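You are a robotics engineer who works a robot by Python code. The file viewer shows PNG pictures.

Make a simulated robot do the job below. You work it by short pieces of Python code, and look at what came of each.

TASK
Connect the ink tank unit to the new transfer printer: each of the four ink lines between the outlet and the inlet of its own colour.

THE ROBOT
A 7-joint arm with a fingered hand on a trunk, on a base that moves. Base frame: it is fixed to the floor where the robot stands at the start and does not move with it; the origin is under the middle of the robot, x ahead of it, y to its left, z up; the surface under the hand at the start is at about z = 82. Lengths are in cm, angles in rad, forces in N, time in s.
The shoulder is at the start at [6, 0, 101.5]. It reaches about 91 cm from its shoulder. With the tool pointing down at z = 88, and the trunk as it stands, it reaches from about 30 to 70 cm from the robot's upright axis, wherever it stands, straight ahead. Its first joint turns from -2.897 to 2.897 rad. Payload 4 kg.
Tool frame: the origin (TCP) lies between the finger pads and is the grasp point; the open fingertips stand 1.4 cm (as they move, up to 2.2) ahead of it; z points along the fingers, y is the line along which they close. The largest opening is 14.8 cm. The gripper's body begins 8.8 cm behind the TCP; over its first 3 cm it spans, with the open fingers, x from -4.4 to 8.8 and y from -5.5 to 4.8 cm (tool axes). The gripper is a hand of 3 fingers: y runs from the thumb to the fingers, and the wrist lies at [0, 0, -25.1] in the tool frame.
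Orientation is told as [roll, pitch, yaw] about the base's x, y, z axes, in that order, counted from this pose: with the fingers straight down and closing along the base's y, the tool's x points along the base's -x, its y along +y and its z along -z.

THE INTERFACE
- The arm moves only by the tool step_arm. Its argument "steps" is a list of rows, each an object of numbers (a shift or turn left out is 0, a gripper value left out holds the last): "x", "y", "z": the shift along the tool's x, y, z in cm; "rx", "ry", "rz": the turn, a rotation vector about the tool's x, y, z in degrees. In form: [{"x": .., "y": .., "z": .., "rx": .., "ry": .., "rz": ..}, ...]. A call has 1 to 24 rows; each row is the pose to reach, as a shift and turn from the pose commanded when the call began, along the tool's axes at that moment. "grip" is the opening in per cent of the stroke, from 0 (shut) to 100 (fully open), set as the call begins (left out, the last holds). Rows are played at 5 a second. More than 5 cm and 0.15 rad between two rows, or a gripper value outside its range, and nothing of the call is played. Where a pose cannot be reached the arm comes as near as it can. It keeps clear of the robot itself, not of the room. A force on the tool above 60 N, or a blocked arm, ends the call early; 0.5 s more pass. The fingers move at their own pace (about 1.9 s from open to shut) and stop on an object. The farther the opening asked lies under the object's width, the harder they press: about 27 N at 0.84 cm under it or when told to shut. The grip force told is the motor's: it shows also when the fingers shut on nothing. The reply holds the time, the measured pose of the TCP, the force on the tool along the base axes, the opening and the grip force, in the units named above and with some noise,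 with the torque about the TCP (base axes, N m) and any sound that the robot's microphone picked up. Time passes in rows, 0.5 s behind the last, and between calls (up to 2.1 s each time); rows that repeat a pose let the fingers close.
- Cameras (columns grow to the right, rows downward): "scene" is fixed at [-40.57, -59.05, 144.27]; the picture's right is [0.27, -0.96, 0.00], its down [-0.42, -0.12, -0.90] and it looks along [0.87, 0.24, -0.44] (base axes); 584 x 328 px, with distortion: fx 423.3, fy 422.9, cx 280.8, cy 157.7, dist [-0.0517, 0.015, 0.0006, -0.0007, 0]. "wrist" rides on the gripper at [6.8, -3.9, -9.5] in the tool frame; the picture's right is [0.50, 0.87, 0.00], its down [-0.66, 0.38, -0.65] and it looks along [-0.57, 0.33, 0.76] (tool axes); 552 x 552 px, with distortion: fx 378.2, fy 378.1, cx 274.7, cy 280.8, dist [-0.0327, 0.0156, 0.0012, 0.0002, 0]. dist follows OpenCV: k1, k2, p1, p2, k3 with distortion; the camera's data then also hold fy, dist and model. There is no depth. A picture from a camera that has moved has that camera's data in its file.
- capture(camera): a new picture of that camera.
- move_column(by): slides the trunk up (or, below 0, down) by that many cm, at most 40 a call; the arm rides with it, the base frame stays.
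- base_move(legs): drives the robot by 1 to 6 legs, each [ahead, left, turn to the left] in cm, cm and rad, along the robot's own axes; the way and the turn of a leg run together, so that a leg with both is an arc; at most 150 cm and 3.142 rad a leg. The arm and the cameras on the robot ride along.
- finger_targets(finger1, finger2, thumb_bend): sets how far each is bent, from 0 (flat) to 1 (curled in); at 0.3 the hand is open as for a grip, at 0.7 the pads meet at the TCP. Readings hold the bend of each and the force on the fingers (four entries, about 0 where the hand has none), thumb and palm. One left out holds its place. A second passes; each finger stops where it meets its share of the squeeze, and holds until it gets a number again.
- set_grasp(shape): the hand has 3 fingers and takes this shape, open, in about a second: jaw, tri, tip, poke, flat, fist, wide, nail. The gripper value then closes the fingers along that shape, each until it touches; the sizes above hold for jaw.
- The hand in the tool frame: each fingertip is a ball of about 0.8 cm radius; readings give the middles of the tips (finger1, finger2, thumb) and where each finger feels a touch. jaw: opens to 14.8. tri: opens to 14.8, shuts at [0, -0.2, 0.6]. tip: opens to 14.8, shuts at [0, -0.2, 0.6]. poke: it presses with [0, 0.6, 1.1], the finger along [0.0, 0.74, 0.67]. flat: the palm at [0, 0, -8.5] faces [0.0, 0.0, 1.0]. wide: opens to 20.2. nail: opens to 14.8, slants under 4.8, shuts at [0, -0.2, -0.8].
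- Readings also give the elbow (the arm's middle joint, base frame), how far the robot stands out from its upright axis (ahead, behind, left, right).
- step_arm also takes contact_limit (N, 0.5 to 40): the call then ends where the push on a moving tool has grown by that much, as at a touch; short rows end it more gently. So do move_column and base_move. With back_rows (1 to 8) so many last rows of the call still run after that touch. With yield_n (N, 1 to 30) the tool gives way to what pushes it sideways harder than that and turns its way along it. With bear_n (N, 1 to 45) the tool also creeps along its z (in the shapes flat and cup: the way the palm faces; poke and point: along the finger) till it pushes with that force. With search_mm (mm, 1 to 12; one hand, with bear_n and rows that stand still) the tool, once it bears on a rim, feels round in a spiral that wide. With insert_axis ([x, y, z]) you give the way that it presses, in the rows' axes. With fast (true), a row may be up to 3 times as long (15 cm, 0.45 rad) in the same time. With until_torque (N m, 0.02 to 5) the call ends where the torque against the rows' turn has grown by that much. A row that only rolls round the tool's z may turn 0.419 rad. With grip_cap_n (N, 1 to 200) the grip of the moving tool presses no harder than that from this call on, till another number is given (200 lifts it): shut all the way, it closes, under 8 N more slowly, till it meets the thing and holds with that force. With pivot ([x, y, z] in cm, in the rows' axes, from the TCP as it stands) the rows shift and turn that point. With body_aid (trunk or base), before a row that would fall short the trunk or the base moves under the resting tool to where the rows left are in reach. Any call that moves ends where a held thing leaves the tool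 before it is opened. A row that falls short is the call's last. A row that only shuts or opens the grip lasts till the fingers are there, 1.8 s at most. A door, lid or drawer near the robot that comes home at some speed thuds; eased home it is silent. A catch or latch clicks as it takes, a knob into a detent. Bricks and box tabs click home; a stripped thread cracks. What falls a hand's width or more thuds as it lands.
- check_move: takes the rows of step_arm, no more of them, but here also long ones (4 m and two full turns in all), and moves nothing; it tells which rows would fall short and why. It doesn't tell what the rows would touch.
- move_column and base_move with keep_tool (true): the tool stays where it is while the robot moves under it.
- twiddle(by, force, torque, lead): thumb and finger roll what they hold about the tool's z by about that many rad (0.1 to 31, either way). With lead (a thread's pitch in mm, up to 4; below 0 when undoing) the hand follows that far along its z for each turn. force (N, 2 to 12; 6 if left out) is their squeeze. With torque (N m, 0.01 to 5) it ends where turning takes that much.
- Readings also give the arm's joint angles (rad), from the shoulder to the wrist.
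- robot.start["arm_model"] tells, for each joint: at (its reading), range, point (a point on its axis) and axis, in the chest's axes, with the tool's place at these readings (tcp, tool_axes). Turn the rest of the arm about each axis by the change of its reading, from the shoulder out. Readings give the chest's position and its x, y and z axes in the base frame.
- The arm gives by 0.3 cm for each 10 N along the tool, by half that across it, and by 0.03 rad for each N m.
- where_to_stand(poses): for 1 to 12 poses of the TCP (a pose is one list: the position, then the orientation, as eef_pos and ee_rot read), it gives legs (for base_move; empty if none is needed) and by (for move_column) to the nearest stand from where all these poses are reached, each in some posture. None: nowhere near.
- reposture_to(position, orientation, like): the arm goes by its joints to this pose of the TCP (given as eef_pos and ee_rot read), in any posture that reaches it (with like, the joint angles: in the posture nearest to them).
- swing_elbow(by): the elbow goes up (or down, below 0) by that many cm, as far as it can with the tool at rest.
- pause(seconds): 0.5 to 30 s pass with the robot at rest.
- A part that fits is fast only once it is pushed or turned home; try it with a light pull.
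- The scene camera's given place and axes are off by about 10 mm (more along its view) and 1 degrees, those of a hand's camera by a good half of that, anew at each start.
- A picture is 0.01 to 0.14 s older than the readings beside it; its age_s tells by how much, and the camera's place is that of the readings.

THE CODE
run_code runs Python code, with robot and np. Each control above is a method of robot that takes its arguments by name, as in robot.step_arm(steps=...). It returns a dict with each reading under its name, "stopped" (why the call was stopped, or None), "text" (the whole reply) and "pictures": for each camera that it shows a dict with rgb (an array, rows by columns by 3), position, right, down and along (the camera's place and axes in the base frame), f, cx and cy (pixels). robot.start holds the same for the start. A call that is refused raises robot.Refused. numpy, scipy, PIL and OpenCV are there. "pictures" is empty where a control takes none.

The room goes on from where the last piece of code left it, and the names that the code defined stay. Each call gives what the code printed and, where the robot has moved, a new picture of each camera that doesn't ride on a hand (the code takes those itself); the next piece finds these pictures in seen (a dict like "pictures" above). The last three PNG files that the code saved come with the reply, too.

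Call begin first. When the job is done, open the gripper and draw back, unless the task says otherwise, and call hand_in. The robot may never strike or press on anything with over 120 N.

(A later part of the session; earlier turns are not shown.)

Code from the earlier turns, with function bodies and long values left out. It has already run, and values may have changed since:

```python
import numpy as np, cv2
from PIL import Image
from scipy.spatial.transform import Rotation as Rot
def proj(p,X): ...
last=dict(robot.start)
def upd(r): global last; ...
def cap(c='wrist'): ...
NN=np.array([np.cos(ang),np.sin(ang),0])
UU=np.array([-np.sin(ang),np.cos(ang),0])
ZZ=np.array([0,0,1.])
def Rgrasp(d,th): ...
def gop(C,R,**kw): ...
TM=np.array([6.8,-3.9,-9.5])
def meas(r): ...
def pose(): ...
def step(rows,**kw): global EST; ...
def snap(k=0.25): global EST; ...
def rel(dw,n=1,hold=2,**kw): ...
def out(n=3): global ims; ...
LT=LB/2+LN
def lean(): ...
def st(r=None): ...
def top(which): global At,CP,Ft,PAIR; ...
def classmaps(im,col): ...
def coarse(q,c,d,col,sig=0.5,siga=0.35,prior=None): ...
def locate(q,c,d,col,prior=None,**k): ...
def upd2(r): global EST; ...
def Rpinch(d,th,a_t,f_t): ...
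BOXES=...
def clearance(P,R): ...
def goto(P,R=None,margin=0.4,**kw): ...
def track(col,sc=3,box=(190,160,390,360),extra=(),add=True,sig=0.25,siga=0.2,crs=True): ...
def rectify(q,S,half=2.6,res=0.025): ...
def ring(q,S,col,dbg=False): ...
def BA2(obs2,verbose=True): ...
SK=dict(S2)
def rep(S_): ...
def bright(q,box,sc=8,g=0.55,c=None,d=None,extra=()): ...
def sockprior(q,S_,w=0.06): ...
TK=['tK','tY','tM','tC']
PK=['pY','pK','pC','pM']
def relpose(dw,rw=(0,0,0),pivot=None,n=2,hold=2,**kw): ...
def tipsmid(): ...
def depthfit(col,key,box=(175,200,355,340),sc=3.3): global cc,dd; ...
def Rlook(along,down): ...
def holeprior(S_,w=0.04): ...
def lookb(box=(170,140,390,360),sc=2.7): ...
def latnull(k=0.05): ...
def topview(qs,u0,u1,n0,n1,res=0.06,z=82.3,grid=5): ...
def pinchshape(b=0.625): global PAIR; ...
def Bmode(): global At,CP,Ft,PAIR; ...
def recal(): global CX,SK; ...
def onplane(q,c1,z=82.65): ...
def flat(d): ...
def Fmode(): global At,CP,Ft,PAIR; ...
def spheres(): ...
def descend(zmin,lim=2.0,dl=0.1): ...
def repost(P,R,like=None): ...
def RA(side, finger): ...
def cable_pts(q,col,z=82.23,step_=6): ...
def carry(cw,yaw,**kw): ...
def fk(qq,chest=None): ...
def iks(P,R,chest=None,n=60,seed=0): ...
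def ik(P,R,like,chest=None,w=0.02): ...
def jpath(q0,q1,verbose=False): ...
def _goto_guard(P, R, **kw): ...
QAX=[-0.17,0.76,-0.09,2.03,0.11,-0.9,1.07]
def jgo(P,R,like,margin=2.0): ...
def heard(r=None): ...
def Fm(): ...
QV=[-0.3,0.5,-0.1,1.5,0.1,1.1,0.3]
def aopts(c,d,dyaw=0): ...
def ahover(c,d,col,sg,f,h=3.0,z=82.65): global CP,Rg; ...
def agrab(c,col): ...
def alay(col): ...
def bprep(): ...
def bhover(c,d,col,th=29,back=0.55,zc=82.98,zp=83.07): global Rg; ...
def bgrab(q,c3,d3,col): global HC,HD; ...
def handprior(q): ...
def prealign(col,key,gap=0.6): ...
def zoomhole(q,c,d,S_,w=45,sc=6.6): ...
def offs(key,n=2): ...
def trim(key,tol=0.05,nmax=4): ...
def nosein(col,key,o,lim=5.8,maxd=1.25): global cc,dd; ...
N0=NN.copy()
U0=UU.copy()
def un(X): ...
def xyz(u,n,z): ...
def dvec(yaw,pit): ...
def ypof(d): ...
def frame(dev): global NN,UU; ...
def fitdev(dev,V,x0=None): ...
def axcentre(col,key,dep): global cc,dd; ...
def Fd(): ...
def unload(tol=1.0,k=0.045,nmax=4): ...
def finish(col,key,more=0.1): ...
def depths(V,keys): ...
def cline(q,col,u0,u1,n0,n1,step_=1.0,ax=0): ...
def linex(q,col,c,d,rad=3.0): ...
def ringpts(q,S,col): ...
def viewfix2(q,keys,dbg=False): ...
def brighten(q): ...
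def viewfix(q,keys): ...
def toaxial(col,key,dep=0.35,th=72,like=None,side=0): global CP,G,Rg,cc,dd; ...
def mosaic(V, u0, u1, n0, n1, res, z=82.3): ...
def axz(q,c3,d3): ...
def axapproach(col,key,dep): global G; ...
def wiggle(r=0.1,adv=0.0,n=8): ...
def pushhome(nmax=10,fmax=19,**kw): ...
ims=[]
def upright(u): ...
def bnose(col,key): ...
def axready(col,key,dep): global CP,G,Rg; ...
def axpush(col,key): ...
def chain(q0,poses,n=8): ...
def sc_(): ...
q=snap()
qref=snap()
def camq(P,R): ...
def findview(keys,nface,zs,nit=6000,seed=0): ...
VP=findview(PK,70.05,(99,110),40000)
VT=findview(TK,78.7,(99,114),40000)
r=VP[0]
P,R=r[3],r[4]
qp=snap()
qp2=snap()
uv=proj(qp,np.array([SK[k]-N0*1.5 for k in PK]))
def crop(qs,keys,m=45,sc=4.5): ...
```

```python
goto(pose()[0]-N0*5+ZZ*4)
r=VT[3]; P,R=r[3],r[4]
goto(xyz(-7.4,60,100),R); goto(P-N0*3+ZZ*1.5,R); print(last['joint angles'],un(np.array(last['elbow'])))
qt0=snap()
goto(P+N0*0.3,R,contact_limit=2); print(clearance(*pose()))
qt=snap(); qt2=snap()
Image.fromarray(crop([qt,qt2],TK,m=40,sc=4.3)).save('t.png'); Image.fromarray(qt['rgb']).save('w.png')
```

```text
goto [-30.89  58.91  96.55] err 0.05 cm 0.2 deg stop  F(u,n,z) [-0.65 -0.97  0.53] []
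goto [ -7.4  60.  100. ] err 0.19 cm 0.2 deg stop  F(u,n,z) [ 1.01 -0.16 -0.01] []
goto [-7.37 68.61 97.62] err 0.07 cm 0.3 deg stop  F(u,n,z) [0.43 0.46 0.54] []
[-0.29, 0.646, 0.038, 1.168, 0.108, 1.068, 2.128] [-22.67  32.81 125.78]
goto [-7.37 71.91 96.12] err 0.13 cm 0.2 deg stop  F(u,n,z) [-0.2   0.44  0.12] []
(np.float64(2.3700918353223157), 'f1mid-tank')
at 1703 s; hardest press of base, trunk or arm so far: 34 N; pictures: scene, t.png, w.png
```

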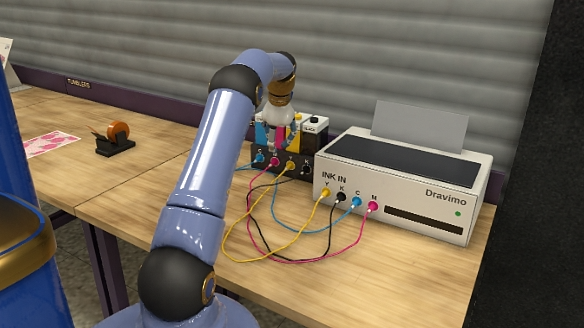

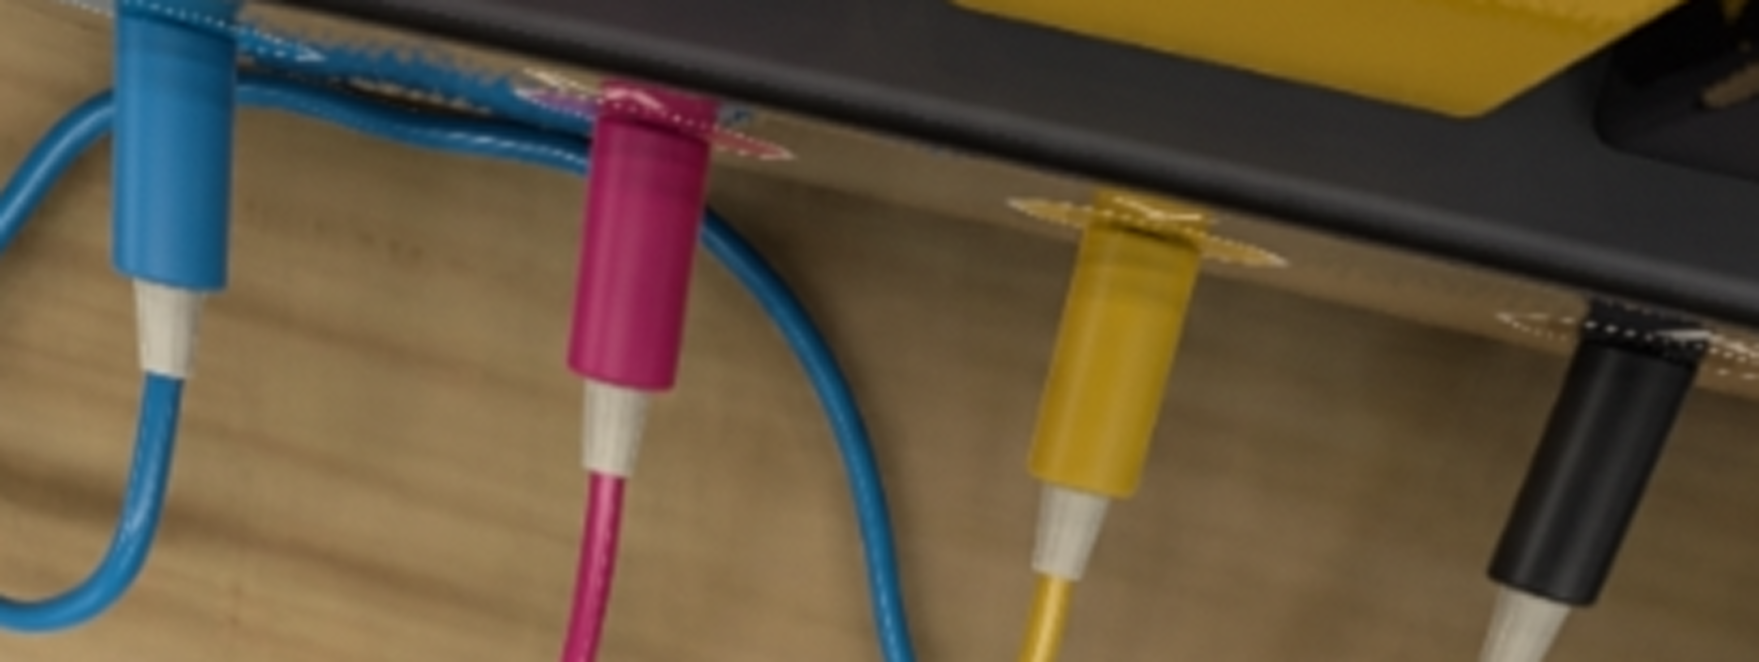

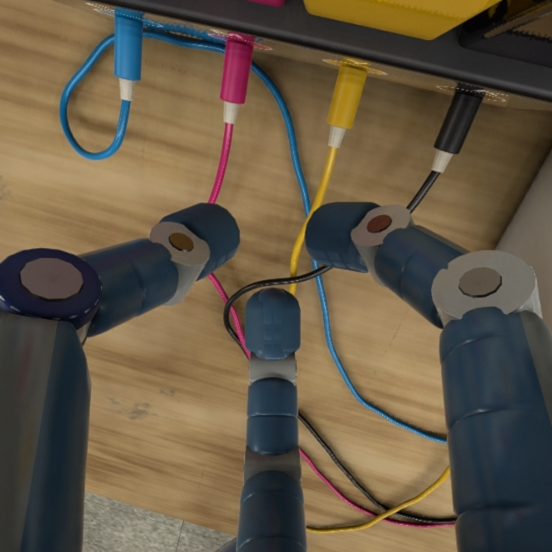

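```python
P,R=pose(); C=P+R@TM
Rn=Rot.from_rotvec(U0*np.radians(5)).as_matrix()@R
best=None
for s in (5,-5,8,-8):
    Rn=Rot.from_rotvec(U0*np.radians(s)).as_matrix()@R; Pn=C+N0*0.9+ZZ*0.5-Rn@TM; cl=clearance(Pn,Rn)
    uv=proj(camq(Pn,Rn),np.array([SK[k] for k in TK])); print(s,cl,uv[:,1])
def flatview(qs,keys,res=0.012):
    T=np.array([un(SK[k]) for k in keys]); u0,u1=T[:,0].min()-2,T[:,0].max()+2; n0,n1=T[:,1].min()-5,T[:,1].max()+1
    return np.mean([topview([q],u0,u1,n0,n1,res=res,z=86.47,grid=1000).astype(float) for q in qs],0).astype(np.uint8)
a=flatview([qp,qp2],PK); b=flatview([qt,qt2],TK); print(a.shape,b.shape)
Image.fromarray(a).save('a.png'); Image.fromarray(b).save('b.png')
```

```text
5 (np.float64(2.1574393582759965), 'f1mid-tank') [72.18 45.89 20.97 -2.59]
-5 (np.float64(0.8033009826562705), 'f1mid-tank') [151.55 127.04 103.52  81.13]
8 (np.float64(2.544957563444444), 'f1mid-tank') [ 45.05  18.15  -7.34 -31.5 ]
-8 (np.float64(0.38262573168356373), 'f1mid-tank') [173.06 148.98 125.76 103.56]
(512, 1459, 3) (588, 1706, 3)
at 1703 s; hardest press of base, trunk or arm so far: 34 N; pictures: a.png, b.png
```

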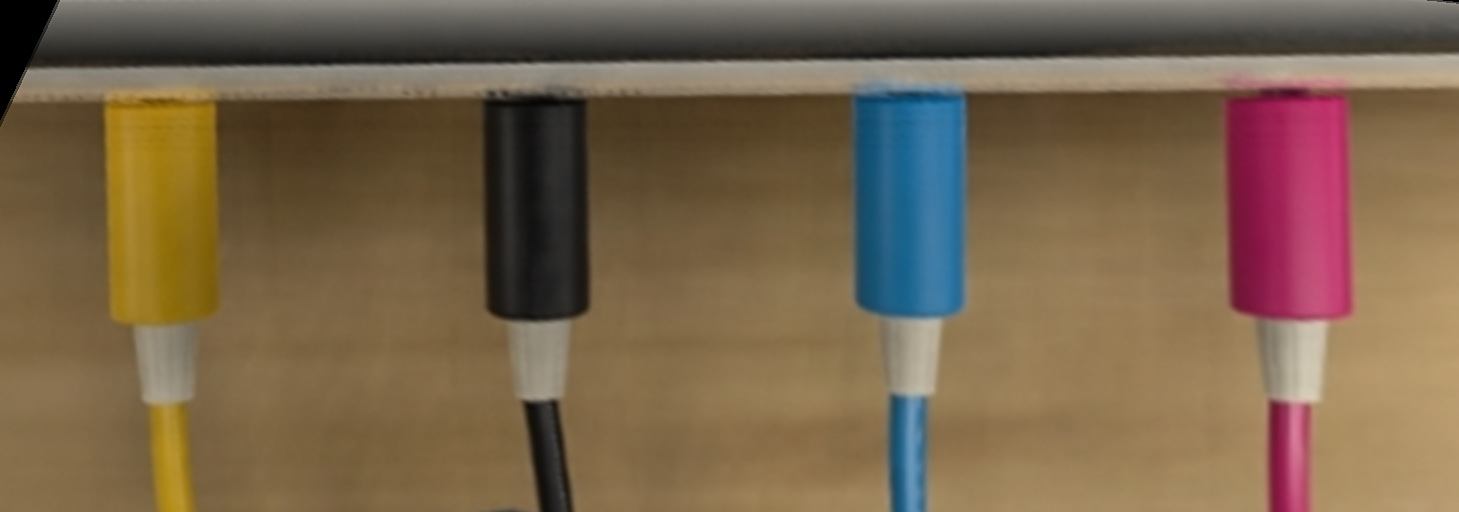

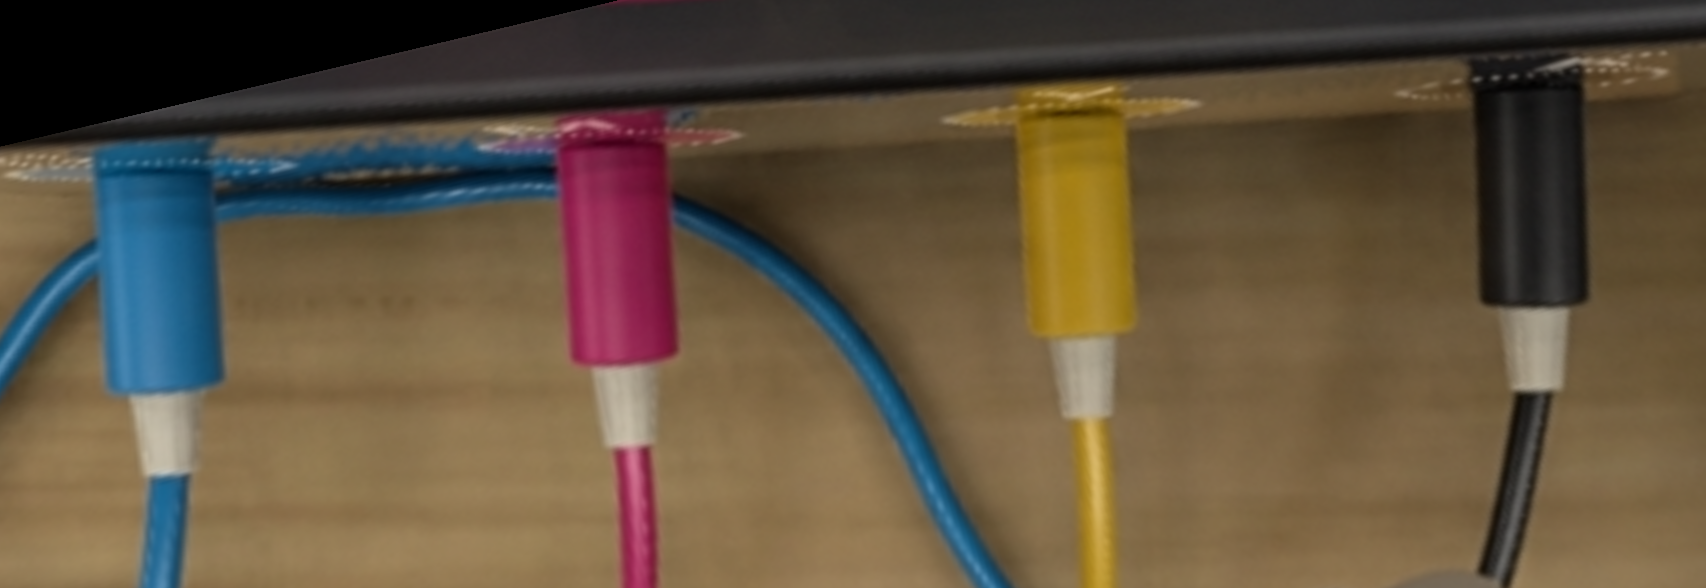

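```python
goto(pose()[0]-N0*4+ZZ*2); goto(xyz(-12,58,100))
goto(xyz(-28,55,99),Rgrasp(dvec(np.radians(-50),0),0))
goto(xyz(-38.7,61,95),Rgrasp(N0,26)); print(last['joint angles'],un(np.array(last['elbow'])))
frame('p'); S_=SK['pM']; dep=0.85
step([{}]*4,grip=17,grip_cap_n=200)
top('f1'); CP=np.array([0,0,0.6]); G=S_-NN*(LT-dep+0.72)
R72=Rgrasp(NN,72); Rg=Rgrasp(NN,80)
jgo(G-5.3*NN+8*ZZ-R72@CP,R72,QAX)
gop(G-3*NN+5.5*ZZ,Rg)
gop(G-0.8*NN+2.5*ZZ,Rg,margin=-0.5)
gop(G-0.2*NN,Rg,contact_limit=1.5,margin=-1); st(); print(un(np.array(last['elbow'])),clearance(*pose()))
o=axcentre('M','pM',dep); out()
```

```text
goto [-7.37 67.9  98.12] err 0.05 cm 0.1 deg stop  F(u,n,z) [-0.22 -0.2   0.06] []
goto [-12.  58. 100.] err 0.23 cm 0.0 deg stop  F(u,n,z) [-0.72 -1.09 -0.08] []
goto [-28.  55.  99.] err 0.24 cm 0.6 deg stop  F(u,n,z) [-0.27 -0.24 -0.08] []
goto [-38.7  61.   95. ] err 0.23 cm 0.4 deg stop  F(u,n,z) [ 0.46  0.36 -0.2 ] []
[0.417, 0.251, 0.209, 1.923, 0.091, 0.536, -0.284] [-33.29  21.73 132.83]
repost None [0.148, 0.347, -0.204, 2.456, -0.428, -0.962, 1.264] elbow [-32.6   25.08 131.59]
goto [-38.72  64.41  92.06] err 0.23 cm 0.2 deg stop  F(u,n,z) [-0.3   0.41  0.64] []
goto [-38.69  66.61  89.06] err 0.24 cm 0.2 deg stop  F(u,n,z) [ 0.05  0.7  -0.44] []
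goto [-38.69  67.21  86.56] err 0.13 cm 0.3 deg stop  F(u,n,z) [0.34 0.13 0.46] []
t 1719.3 pinch [-38.67  67.79  86.44] F [0.34 0.13 0.46] op 2.64 gf 0.1 tips [[1.86, 1.11, 0.55], [-1.67, 1.03, 0.55], [0.0, -1.98, 0.55]] ff [0.0, 0.0, 0.0, 0.0, 0.0, 0.0] touch None stop  []
[-33.66  36.61 122.63] (np.float64(1.0284427663833866), 'f1-printer')
fit M centre [-38.87  69.04  86.32] tool [0.06 0.23 1.87] yaw 2.4 pitch 0.0 tip [-38.78  71.29  86.32] med 0.32 [143, 0, 59]
depth 1.17 [ 0.03 -0.    0.04]
pinch rel. socket (left,along,up) [-0.04 -2.35 -0.09]
at 1719 s; hardest press of base, trunk or arm so far: 34 N; pictures: scene, w.png
```

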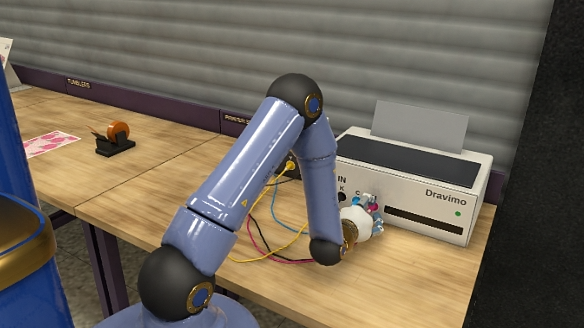

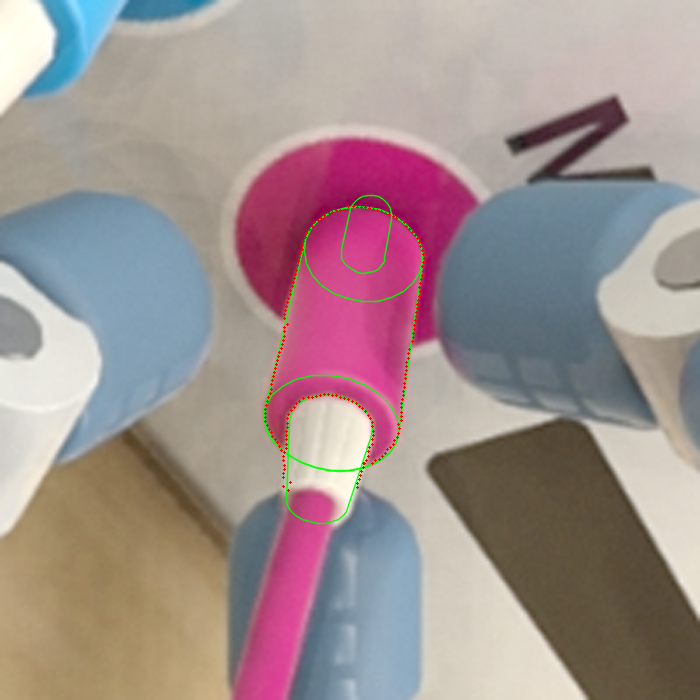

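```python
rel(NN*0.2+ZZ*0.1+UU*0.03); o=axcentre('M','pM',dep); ims.clear()
step([{}]*10,grip=0,grip_cap_n=18); st()
for i in range(9):
    F=Fd()
    if F[1]>-8: r=rel(NN*0.18+latnull(0.03),n=1,hold=3)
    else: r=wiggle(0.12,0.12)
    print(i,'n %.2f'%(meas(last)[0]@NN),Fd(),r['finger forces'],heard())
    if Fd()[1]<-14.5 or r['stopped']: break
r=wiggle(0.1,0.0); print('n %.2f'%(meas(last)[0]@NN),Fd(),heard())
unload(); step([{}]*8,grip=17,grip_cap_n=200); st()
o=axcentre('M','pM',dep); out()
goto(pose()[0]-1.2*NN+0.8*ZZ,margin=-1); goto(pose()[0]-2.3*NN+6*ZZ)
```

```text
fit M centre [-38.91  69.1   86.28] tool [-0.09  0.21  1.75] yaw 2.5 pitch 0.3 tip [-38.81  71.35  86.29] med 0.26 [145, 8, 54]
depth 1.23 [ 0.01 -0.    0.05]
pinch rel. socket (left,along,up) [-0.01 -2.16 -0.01]
t 1722.9 pinch [-38.67  67.97  86.51] F [0.95 1.36 0.6 ] op 0.72 gf 17.5 tips [[0.96, 0.6, 0.58], [-1.06, 0.69, 0.67], [0.01, -1.0, 0.65]] ff [16.7, 16.0, 0.0, 0.1, 17.0, 0.0] touch [[0.6, 0.41, 0.68], [-0.59, 0.27, 0.51], [-0.04, -0.58, 0.49]] stop  []
0 n 67.22 [ 0.61 -2.35  0.38] [16.3, 17.6, 0.0, 0.0, 18.5, 0.0] []
1 n 67.24 [ 0.38 -5.15  0.21] [16.9, 18.0, 0.0, 0.1, 18.6, 0.0] []
2 n 67.27 [ 1.13 -8.22  0.17] [17.2, 18.4, 0.0, 0.0, 19.4, 0.1] []
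3 n 67.31 [ 1.18 -9.57 -1.17] [17.5, 18.6, 0.0, 0.0, 20.0, 0.0] []
4 n 67.33 [  1.41 -11.03  -0.23] [17.3, 18.7, 0.0, 0.0, 20.0, 0.0] []
5 n 67.42 [  0.85 -15.28  -2.81] [16.9, 19.4, 0.0, 0.0, 20.7, 0.0] []
n 67.43 [  1.13 -15.01  -2.96] []
   unloaded [-0.39  0.4   0.8 ]
t 1739.5 pinch [-38.55  68.03  86.48] F [-0.25  0.12  0.26] op 2.54 gf 0.0 tips [[1.77, 1.15, 0.58], [-1.74, 1.02, 0.57], [-0.02, -2.14, 0.52]] ff [0.0, 0.1, 0.0, 0.1, 0.0, 0.1] touch None stop  []
fit M centre [-38.68  68.8   86.45] tool [-0.05  0.15  1.31] yaw 0.5 pitch 0.3 tip [-38.66  71.05  86.46] med 0.27 [140, 3, 51]
depth 0.93 [-0.03  0.   -0.05]
pinch rel. socket (left,along,up) [ 0.14 -2.03  0.08]
goto [-38.58  66.3   87.39] err 0.17 cm 0.0 deg stop  F(u,n,z) [-0.36 -0.53  0.23] []
goto [-38.61  64.03  93.4 ] err 0.27 cm 0.1 deg stop  F(u,n,z) [ 0.37 -0.09 -0.24] []
at 1741 s; hardest press of base, trunk or arm so far: 34 N; pictures: scene, w.png
```

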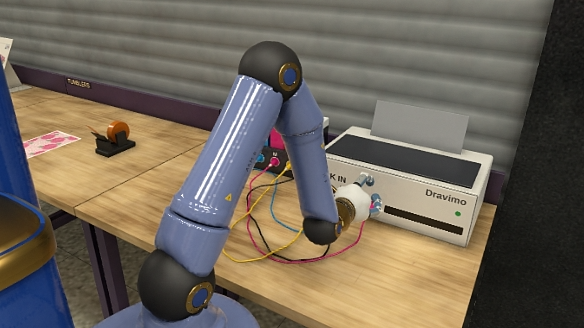

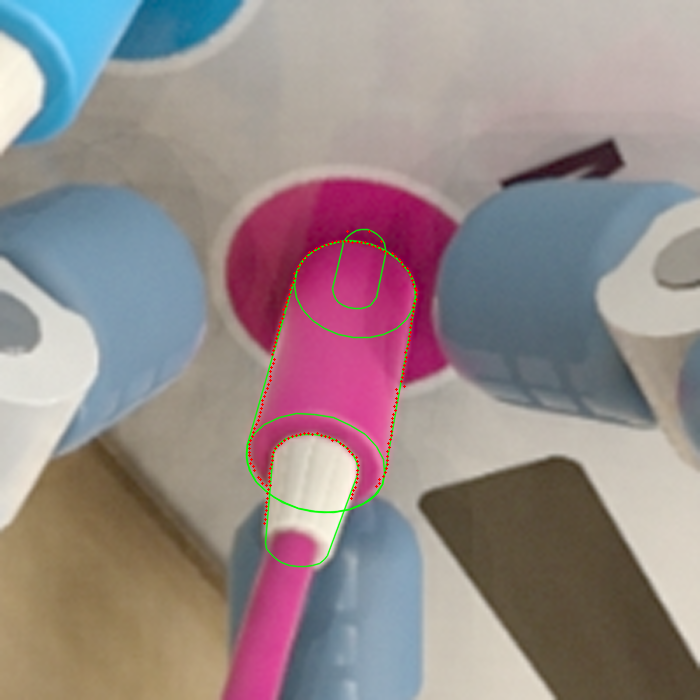

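```python
frame('none')
goto(pose()[0]-N0*0.5+ZZ*3); upright(-33)
r=VP[0]; P,R=r[3],r[4]
goto(xyz(-32,50,98),Rgrasp(dvec(np.radians(-60),0),0)); goto(P-N0*8+ZZ*4,R); goto(P-N0*2+ZZ*1,R); goto(P,R,contact_limit=2)
qa=[snap(),snap()]
goto(P-U0*3,R,contact_limit=2); qb=[snap(),snap()]
Image.fromarray(np.vstack([flatview(qa,PK),flatview(qb,PK)])).save('a.png')
```

```text
goto [-38.62  63.65  96.47] err 0.16 cm 0.0 deg stop  F(u,n,z) [ 0.24 -0.42 -0.14] []
(4.42, 42, 97, ((np.float64(4.080718007845542), 'f1-printer'), np.float64(130.47156731457065), np.float64(91.98719968258783)))
repost None [-0.164, -0.066, -0.271, 2.152, -0.019, 1.052, -0.091] elbow [-30.08  12.05 134.89]
goto [-32.  50.  98.] err 0.09 cm 0.4 deg stop  F(u,n,z) [-0.58  0.48  0.18] []
goto [-30.83  55.95  96.56] err 0.14 cm 0.4 deg stop  F(u,n,z) [-0.1  -0.    0.31] []
goto [-30.83  61.95  93.56] err 0.15 cm 0.1 deg stop  F(u,n,z) [ 0.2   0.79 -0.02] []
goto [-30.83  63.95  92.56] err 0.12 cm 0.2 deg stop  F(u,n,z) [-0.13 -0.22  0.04] []
goto [-33.83  63.95  92.56] err 0.13 cm 0.2 deg stop  F(u,n,z) [-0.2  -0.2   0.14] []
at 1758 s; hardest press of base, trunk or arm so far: 34 N; pictures: scene, a.png
```

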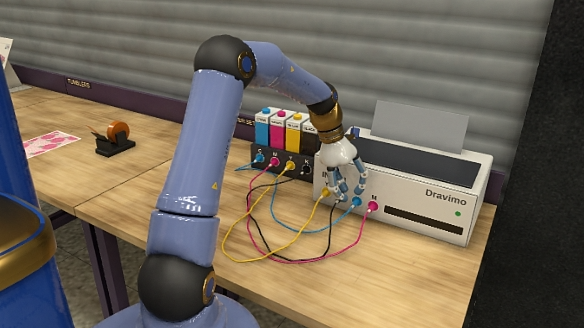

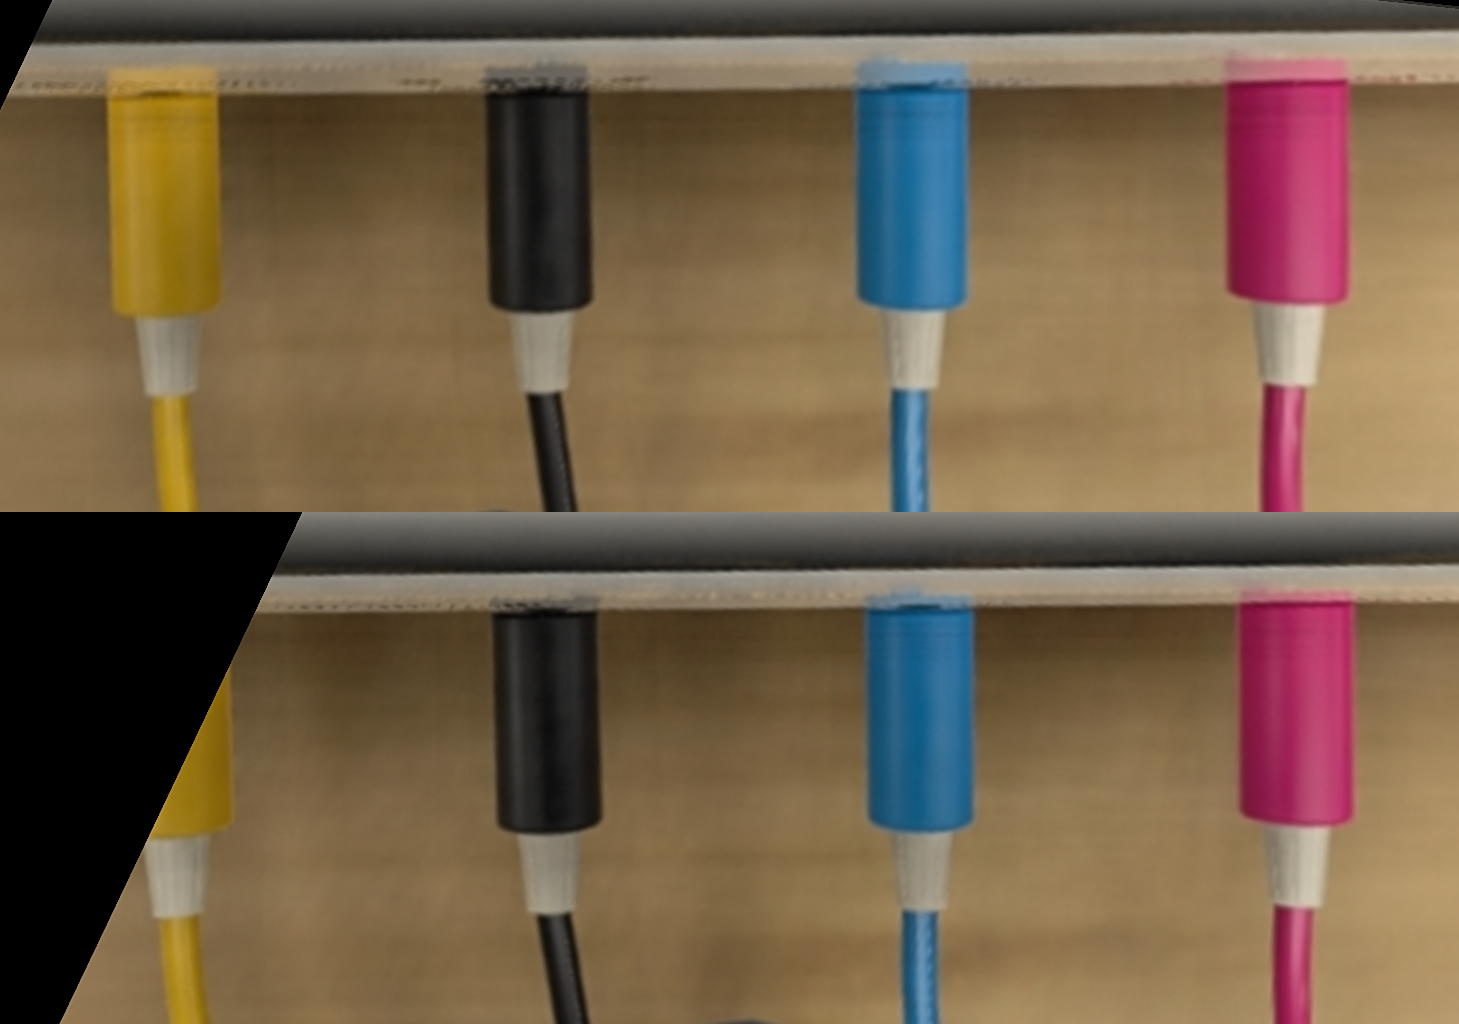

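```python
goto(pose()[0]-N0*7+ZZ*5)
goto(xyz(-36,48,102),Rgrasp(dvec(np.radians(-60),0),0))
goto(xyz(-45,42,106),Rgrasp(N0,0))
upd(robot.set_grasp(shape='jaw')); step([{}]*8,grip=100,grip_cap_n=200); upd(robot.pause(seconds=3)); st(); print(clearance(*pose()))
s=cap('scene'); s0=robot.start['pictures']['scene']['rgb']
Image.fromarray(cv2.resize(np.vstack([s0,s['rgb']]),None,fx=2,fy=2,interpolation=cv2.INTER_CUBIC)).save('s.png')
```

```text
goto [-33.84  56.91  97.53] err 0.10 cm 0.3 deg stop  F(u,n,z) [-0.03 -0.64  0.04] []
goto [-36.  48. 102.] err 0.22 cm 0.4 deg stop  F(u,n,z) [ 0.52 -0.28  0.62] []
goto [-45.  42. 106.] err 0.13 cm 0.3 deg stop  F(u,n,z) [-0.26 -0.21  0.25] []
t 1773.3 pinch [-45.03  42.72 105.43] F [-0.04  0.12 -0.02] op 14.77 gf 0.2 tips [[7.09, 4.09, 0.66], [-7.03, 4.16, 0.62], [-0.01, -8.18, 0.66]] ff [0.1, 0.0, 0.0, 0.1, 0.1, 0.0] touch None stop  []
(np.float64(23.594258031836763), 'f2dj-printer')
at 1773 s; hardest press of base, trunk or arm so far: 34 N; pictures: scene, s.png
```

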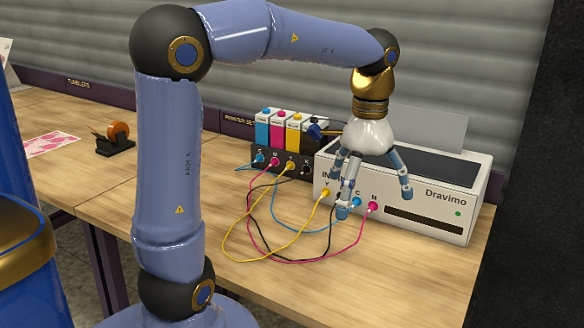

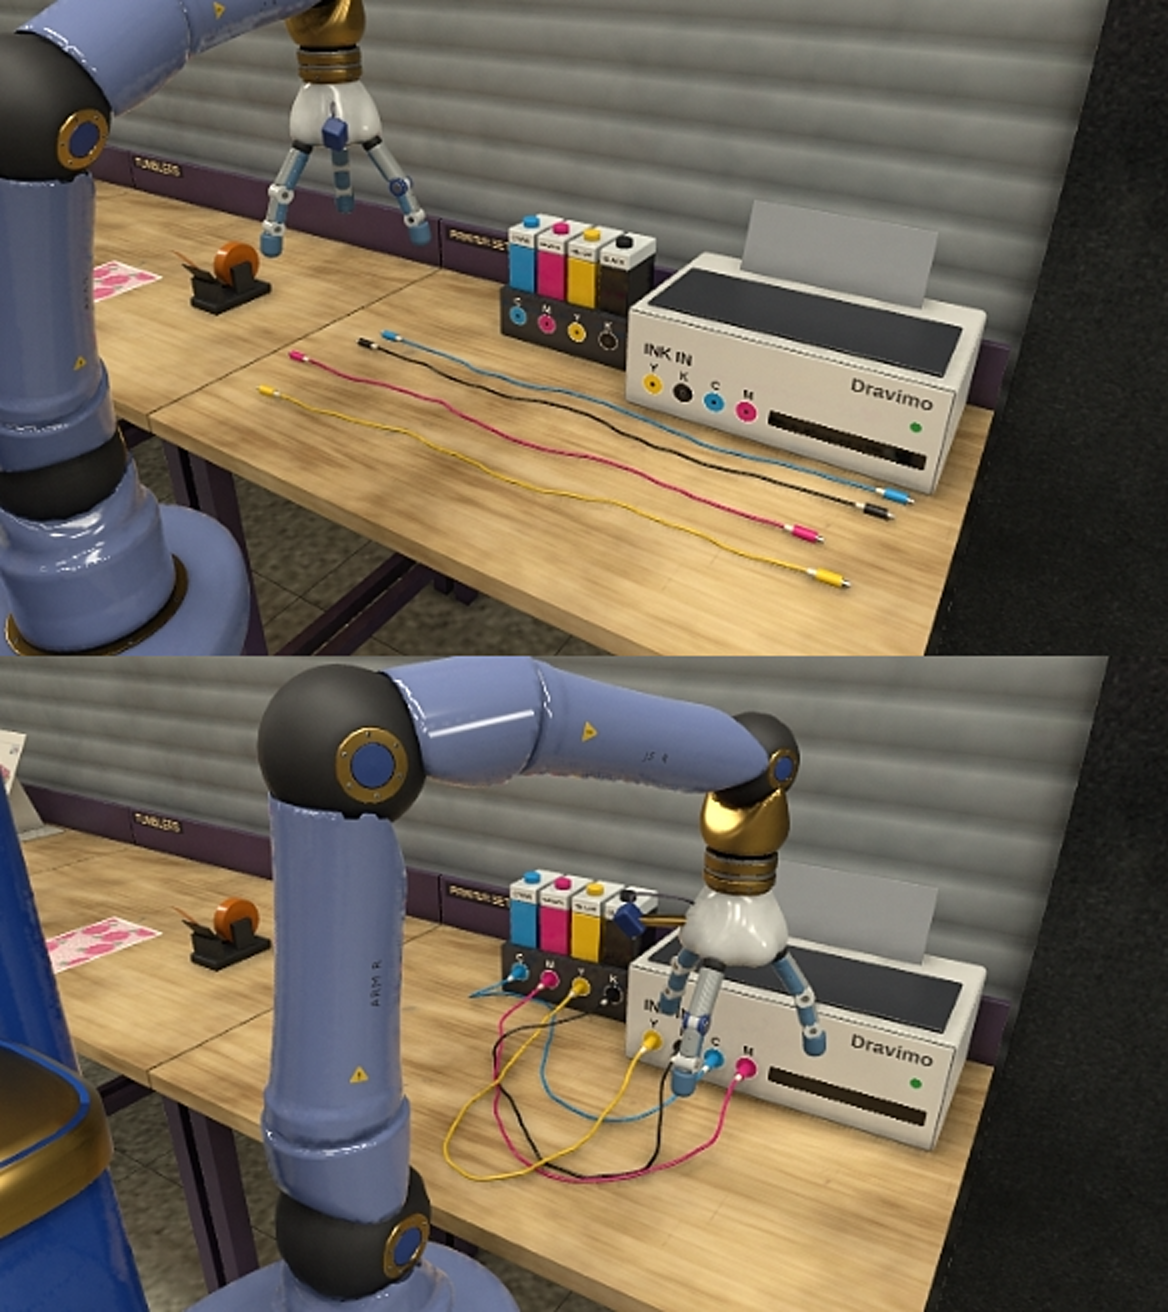

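Request:
hand_in()

```text
Handed in.
```

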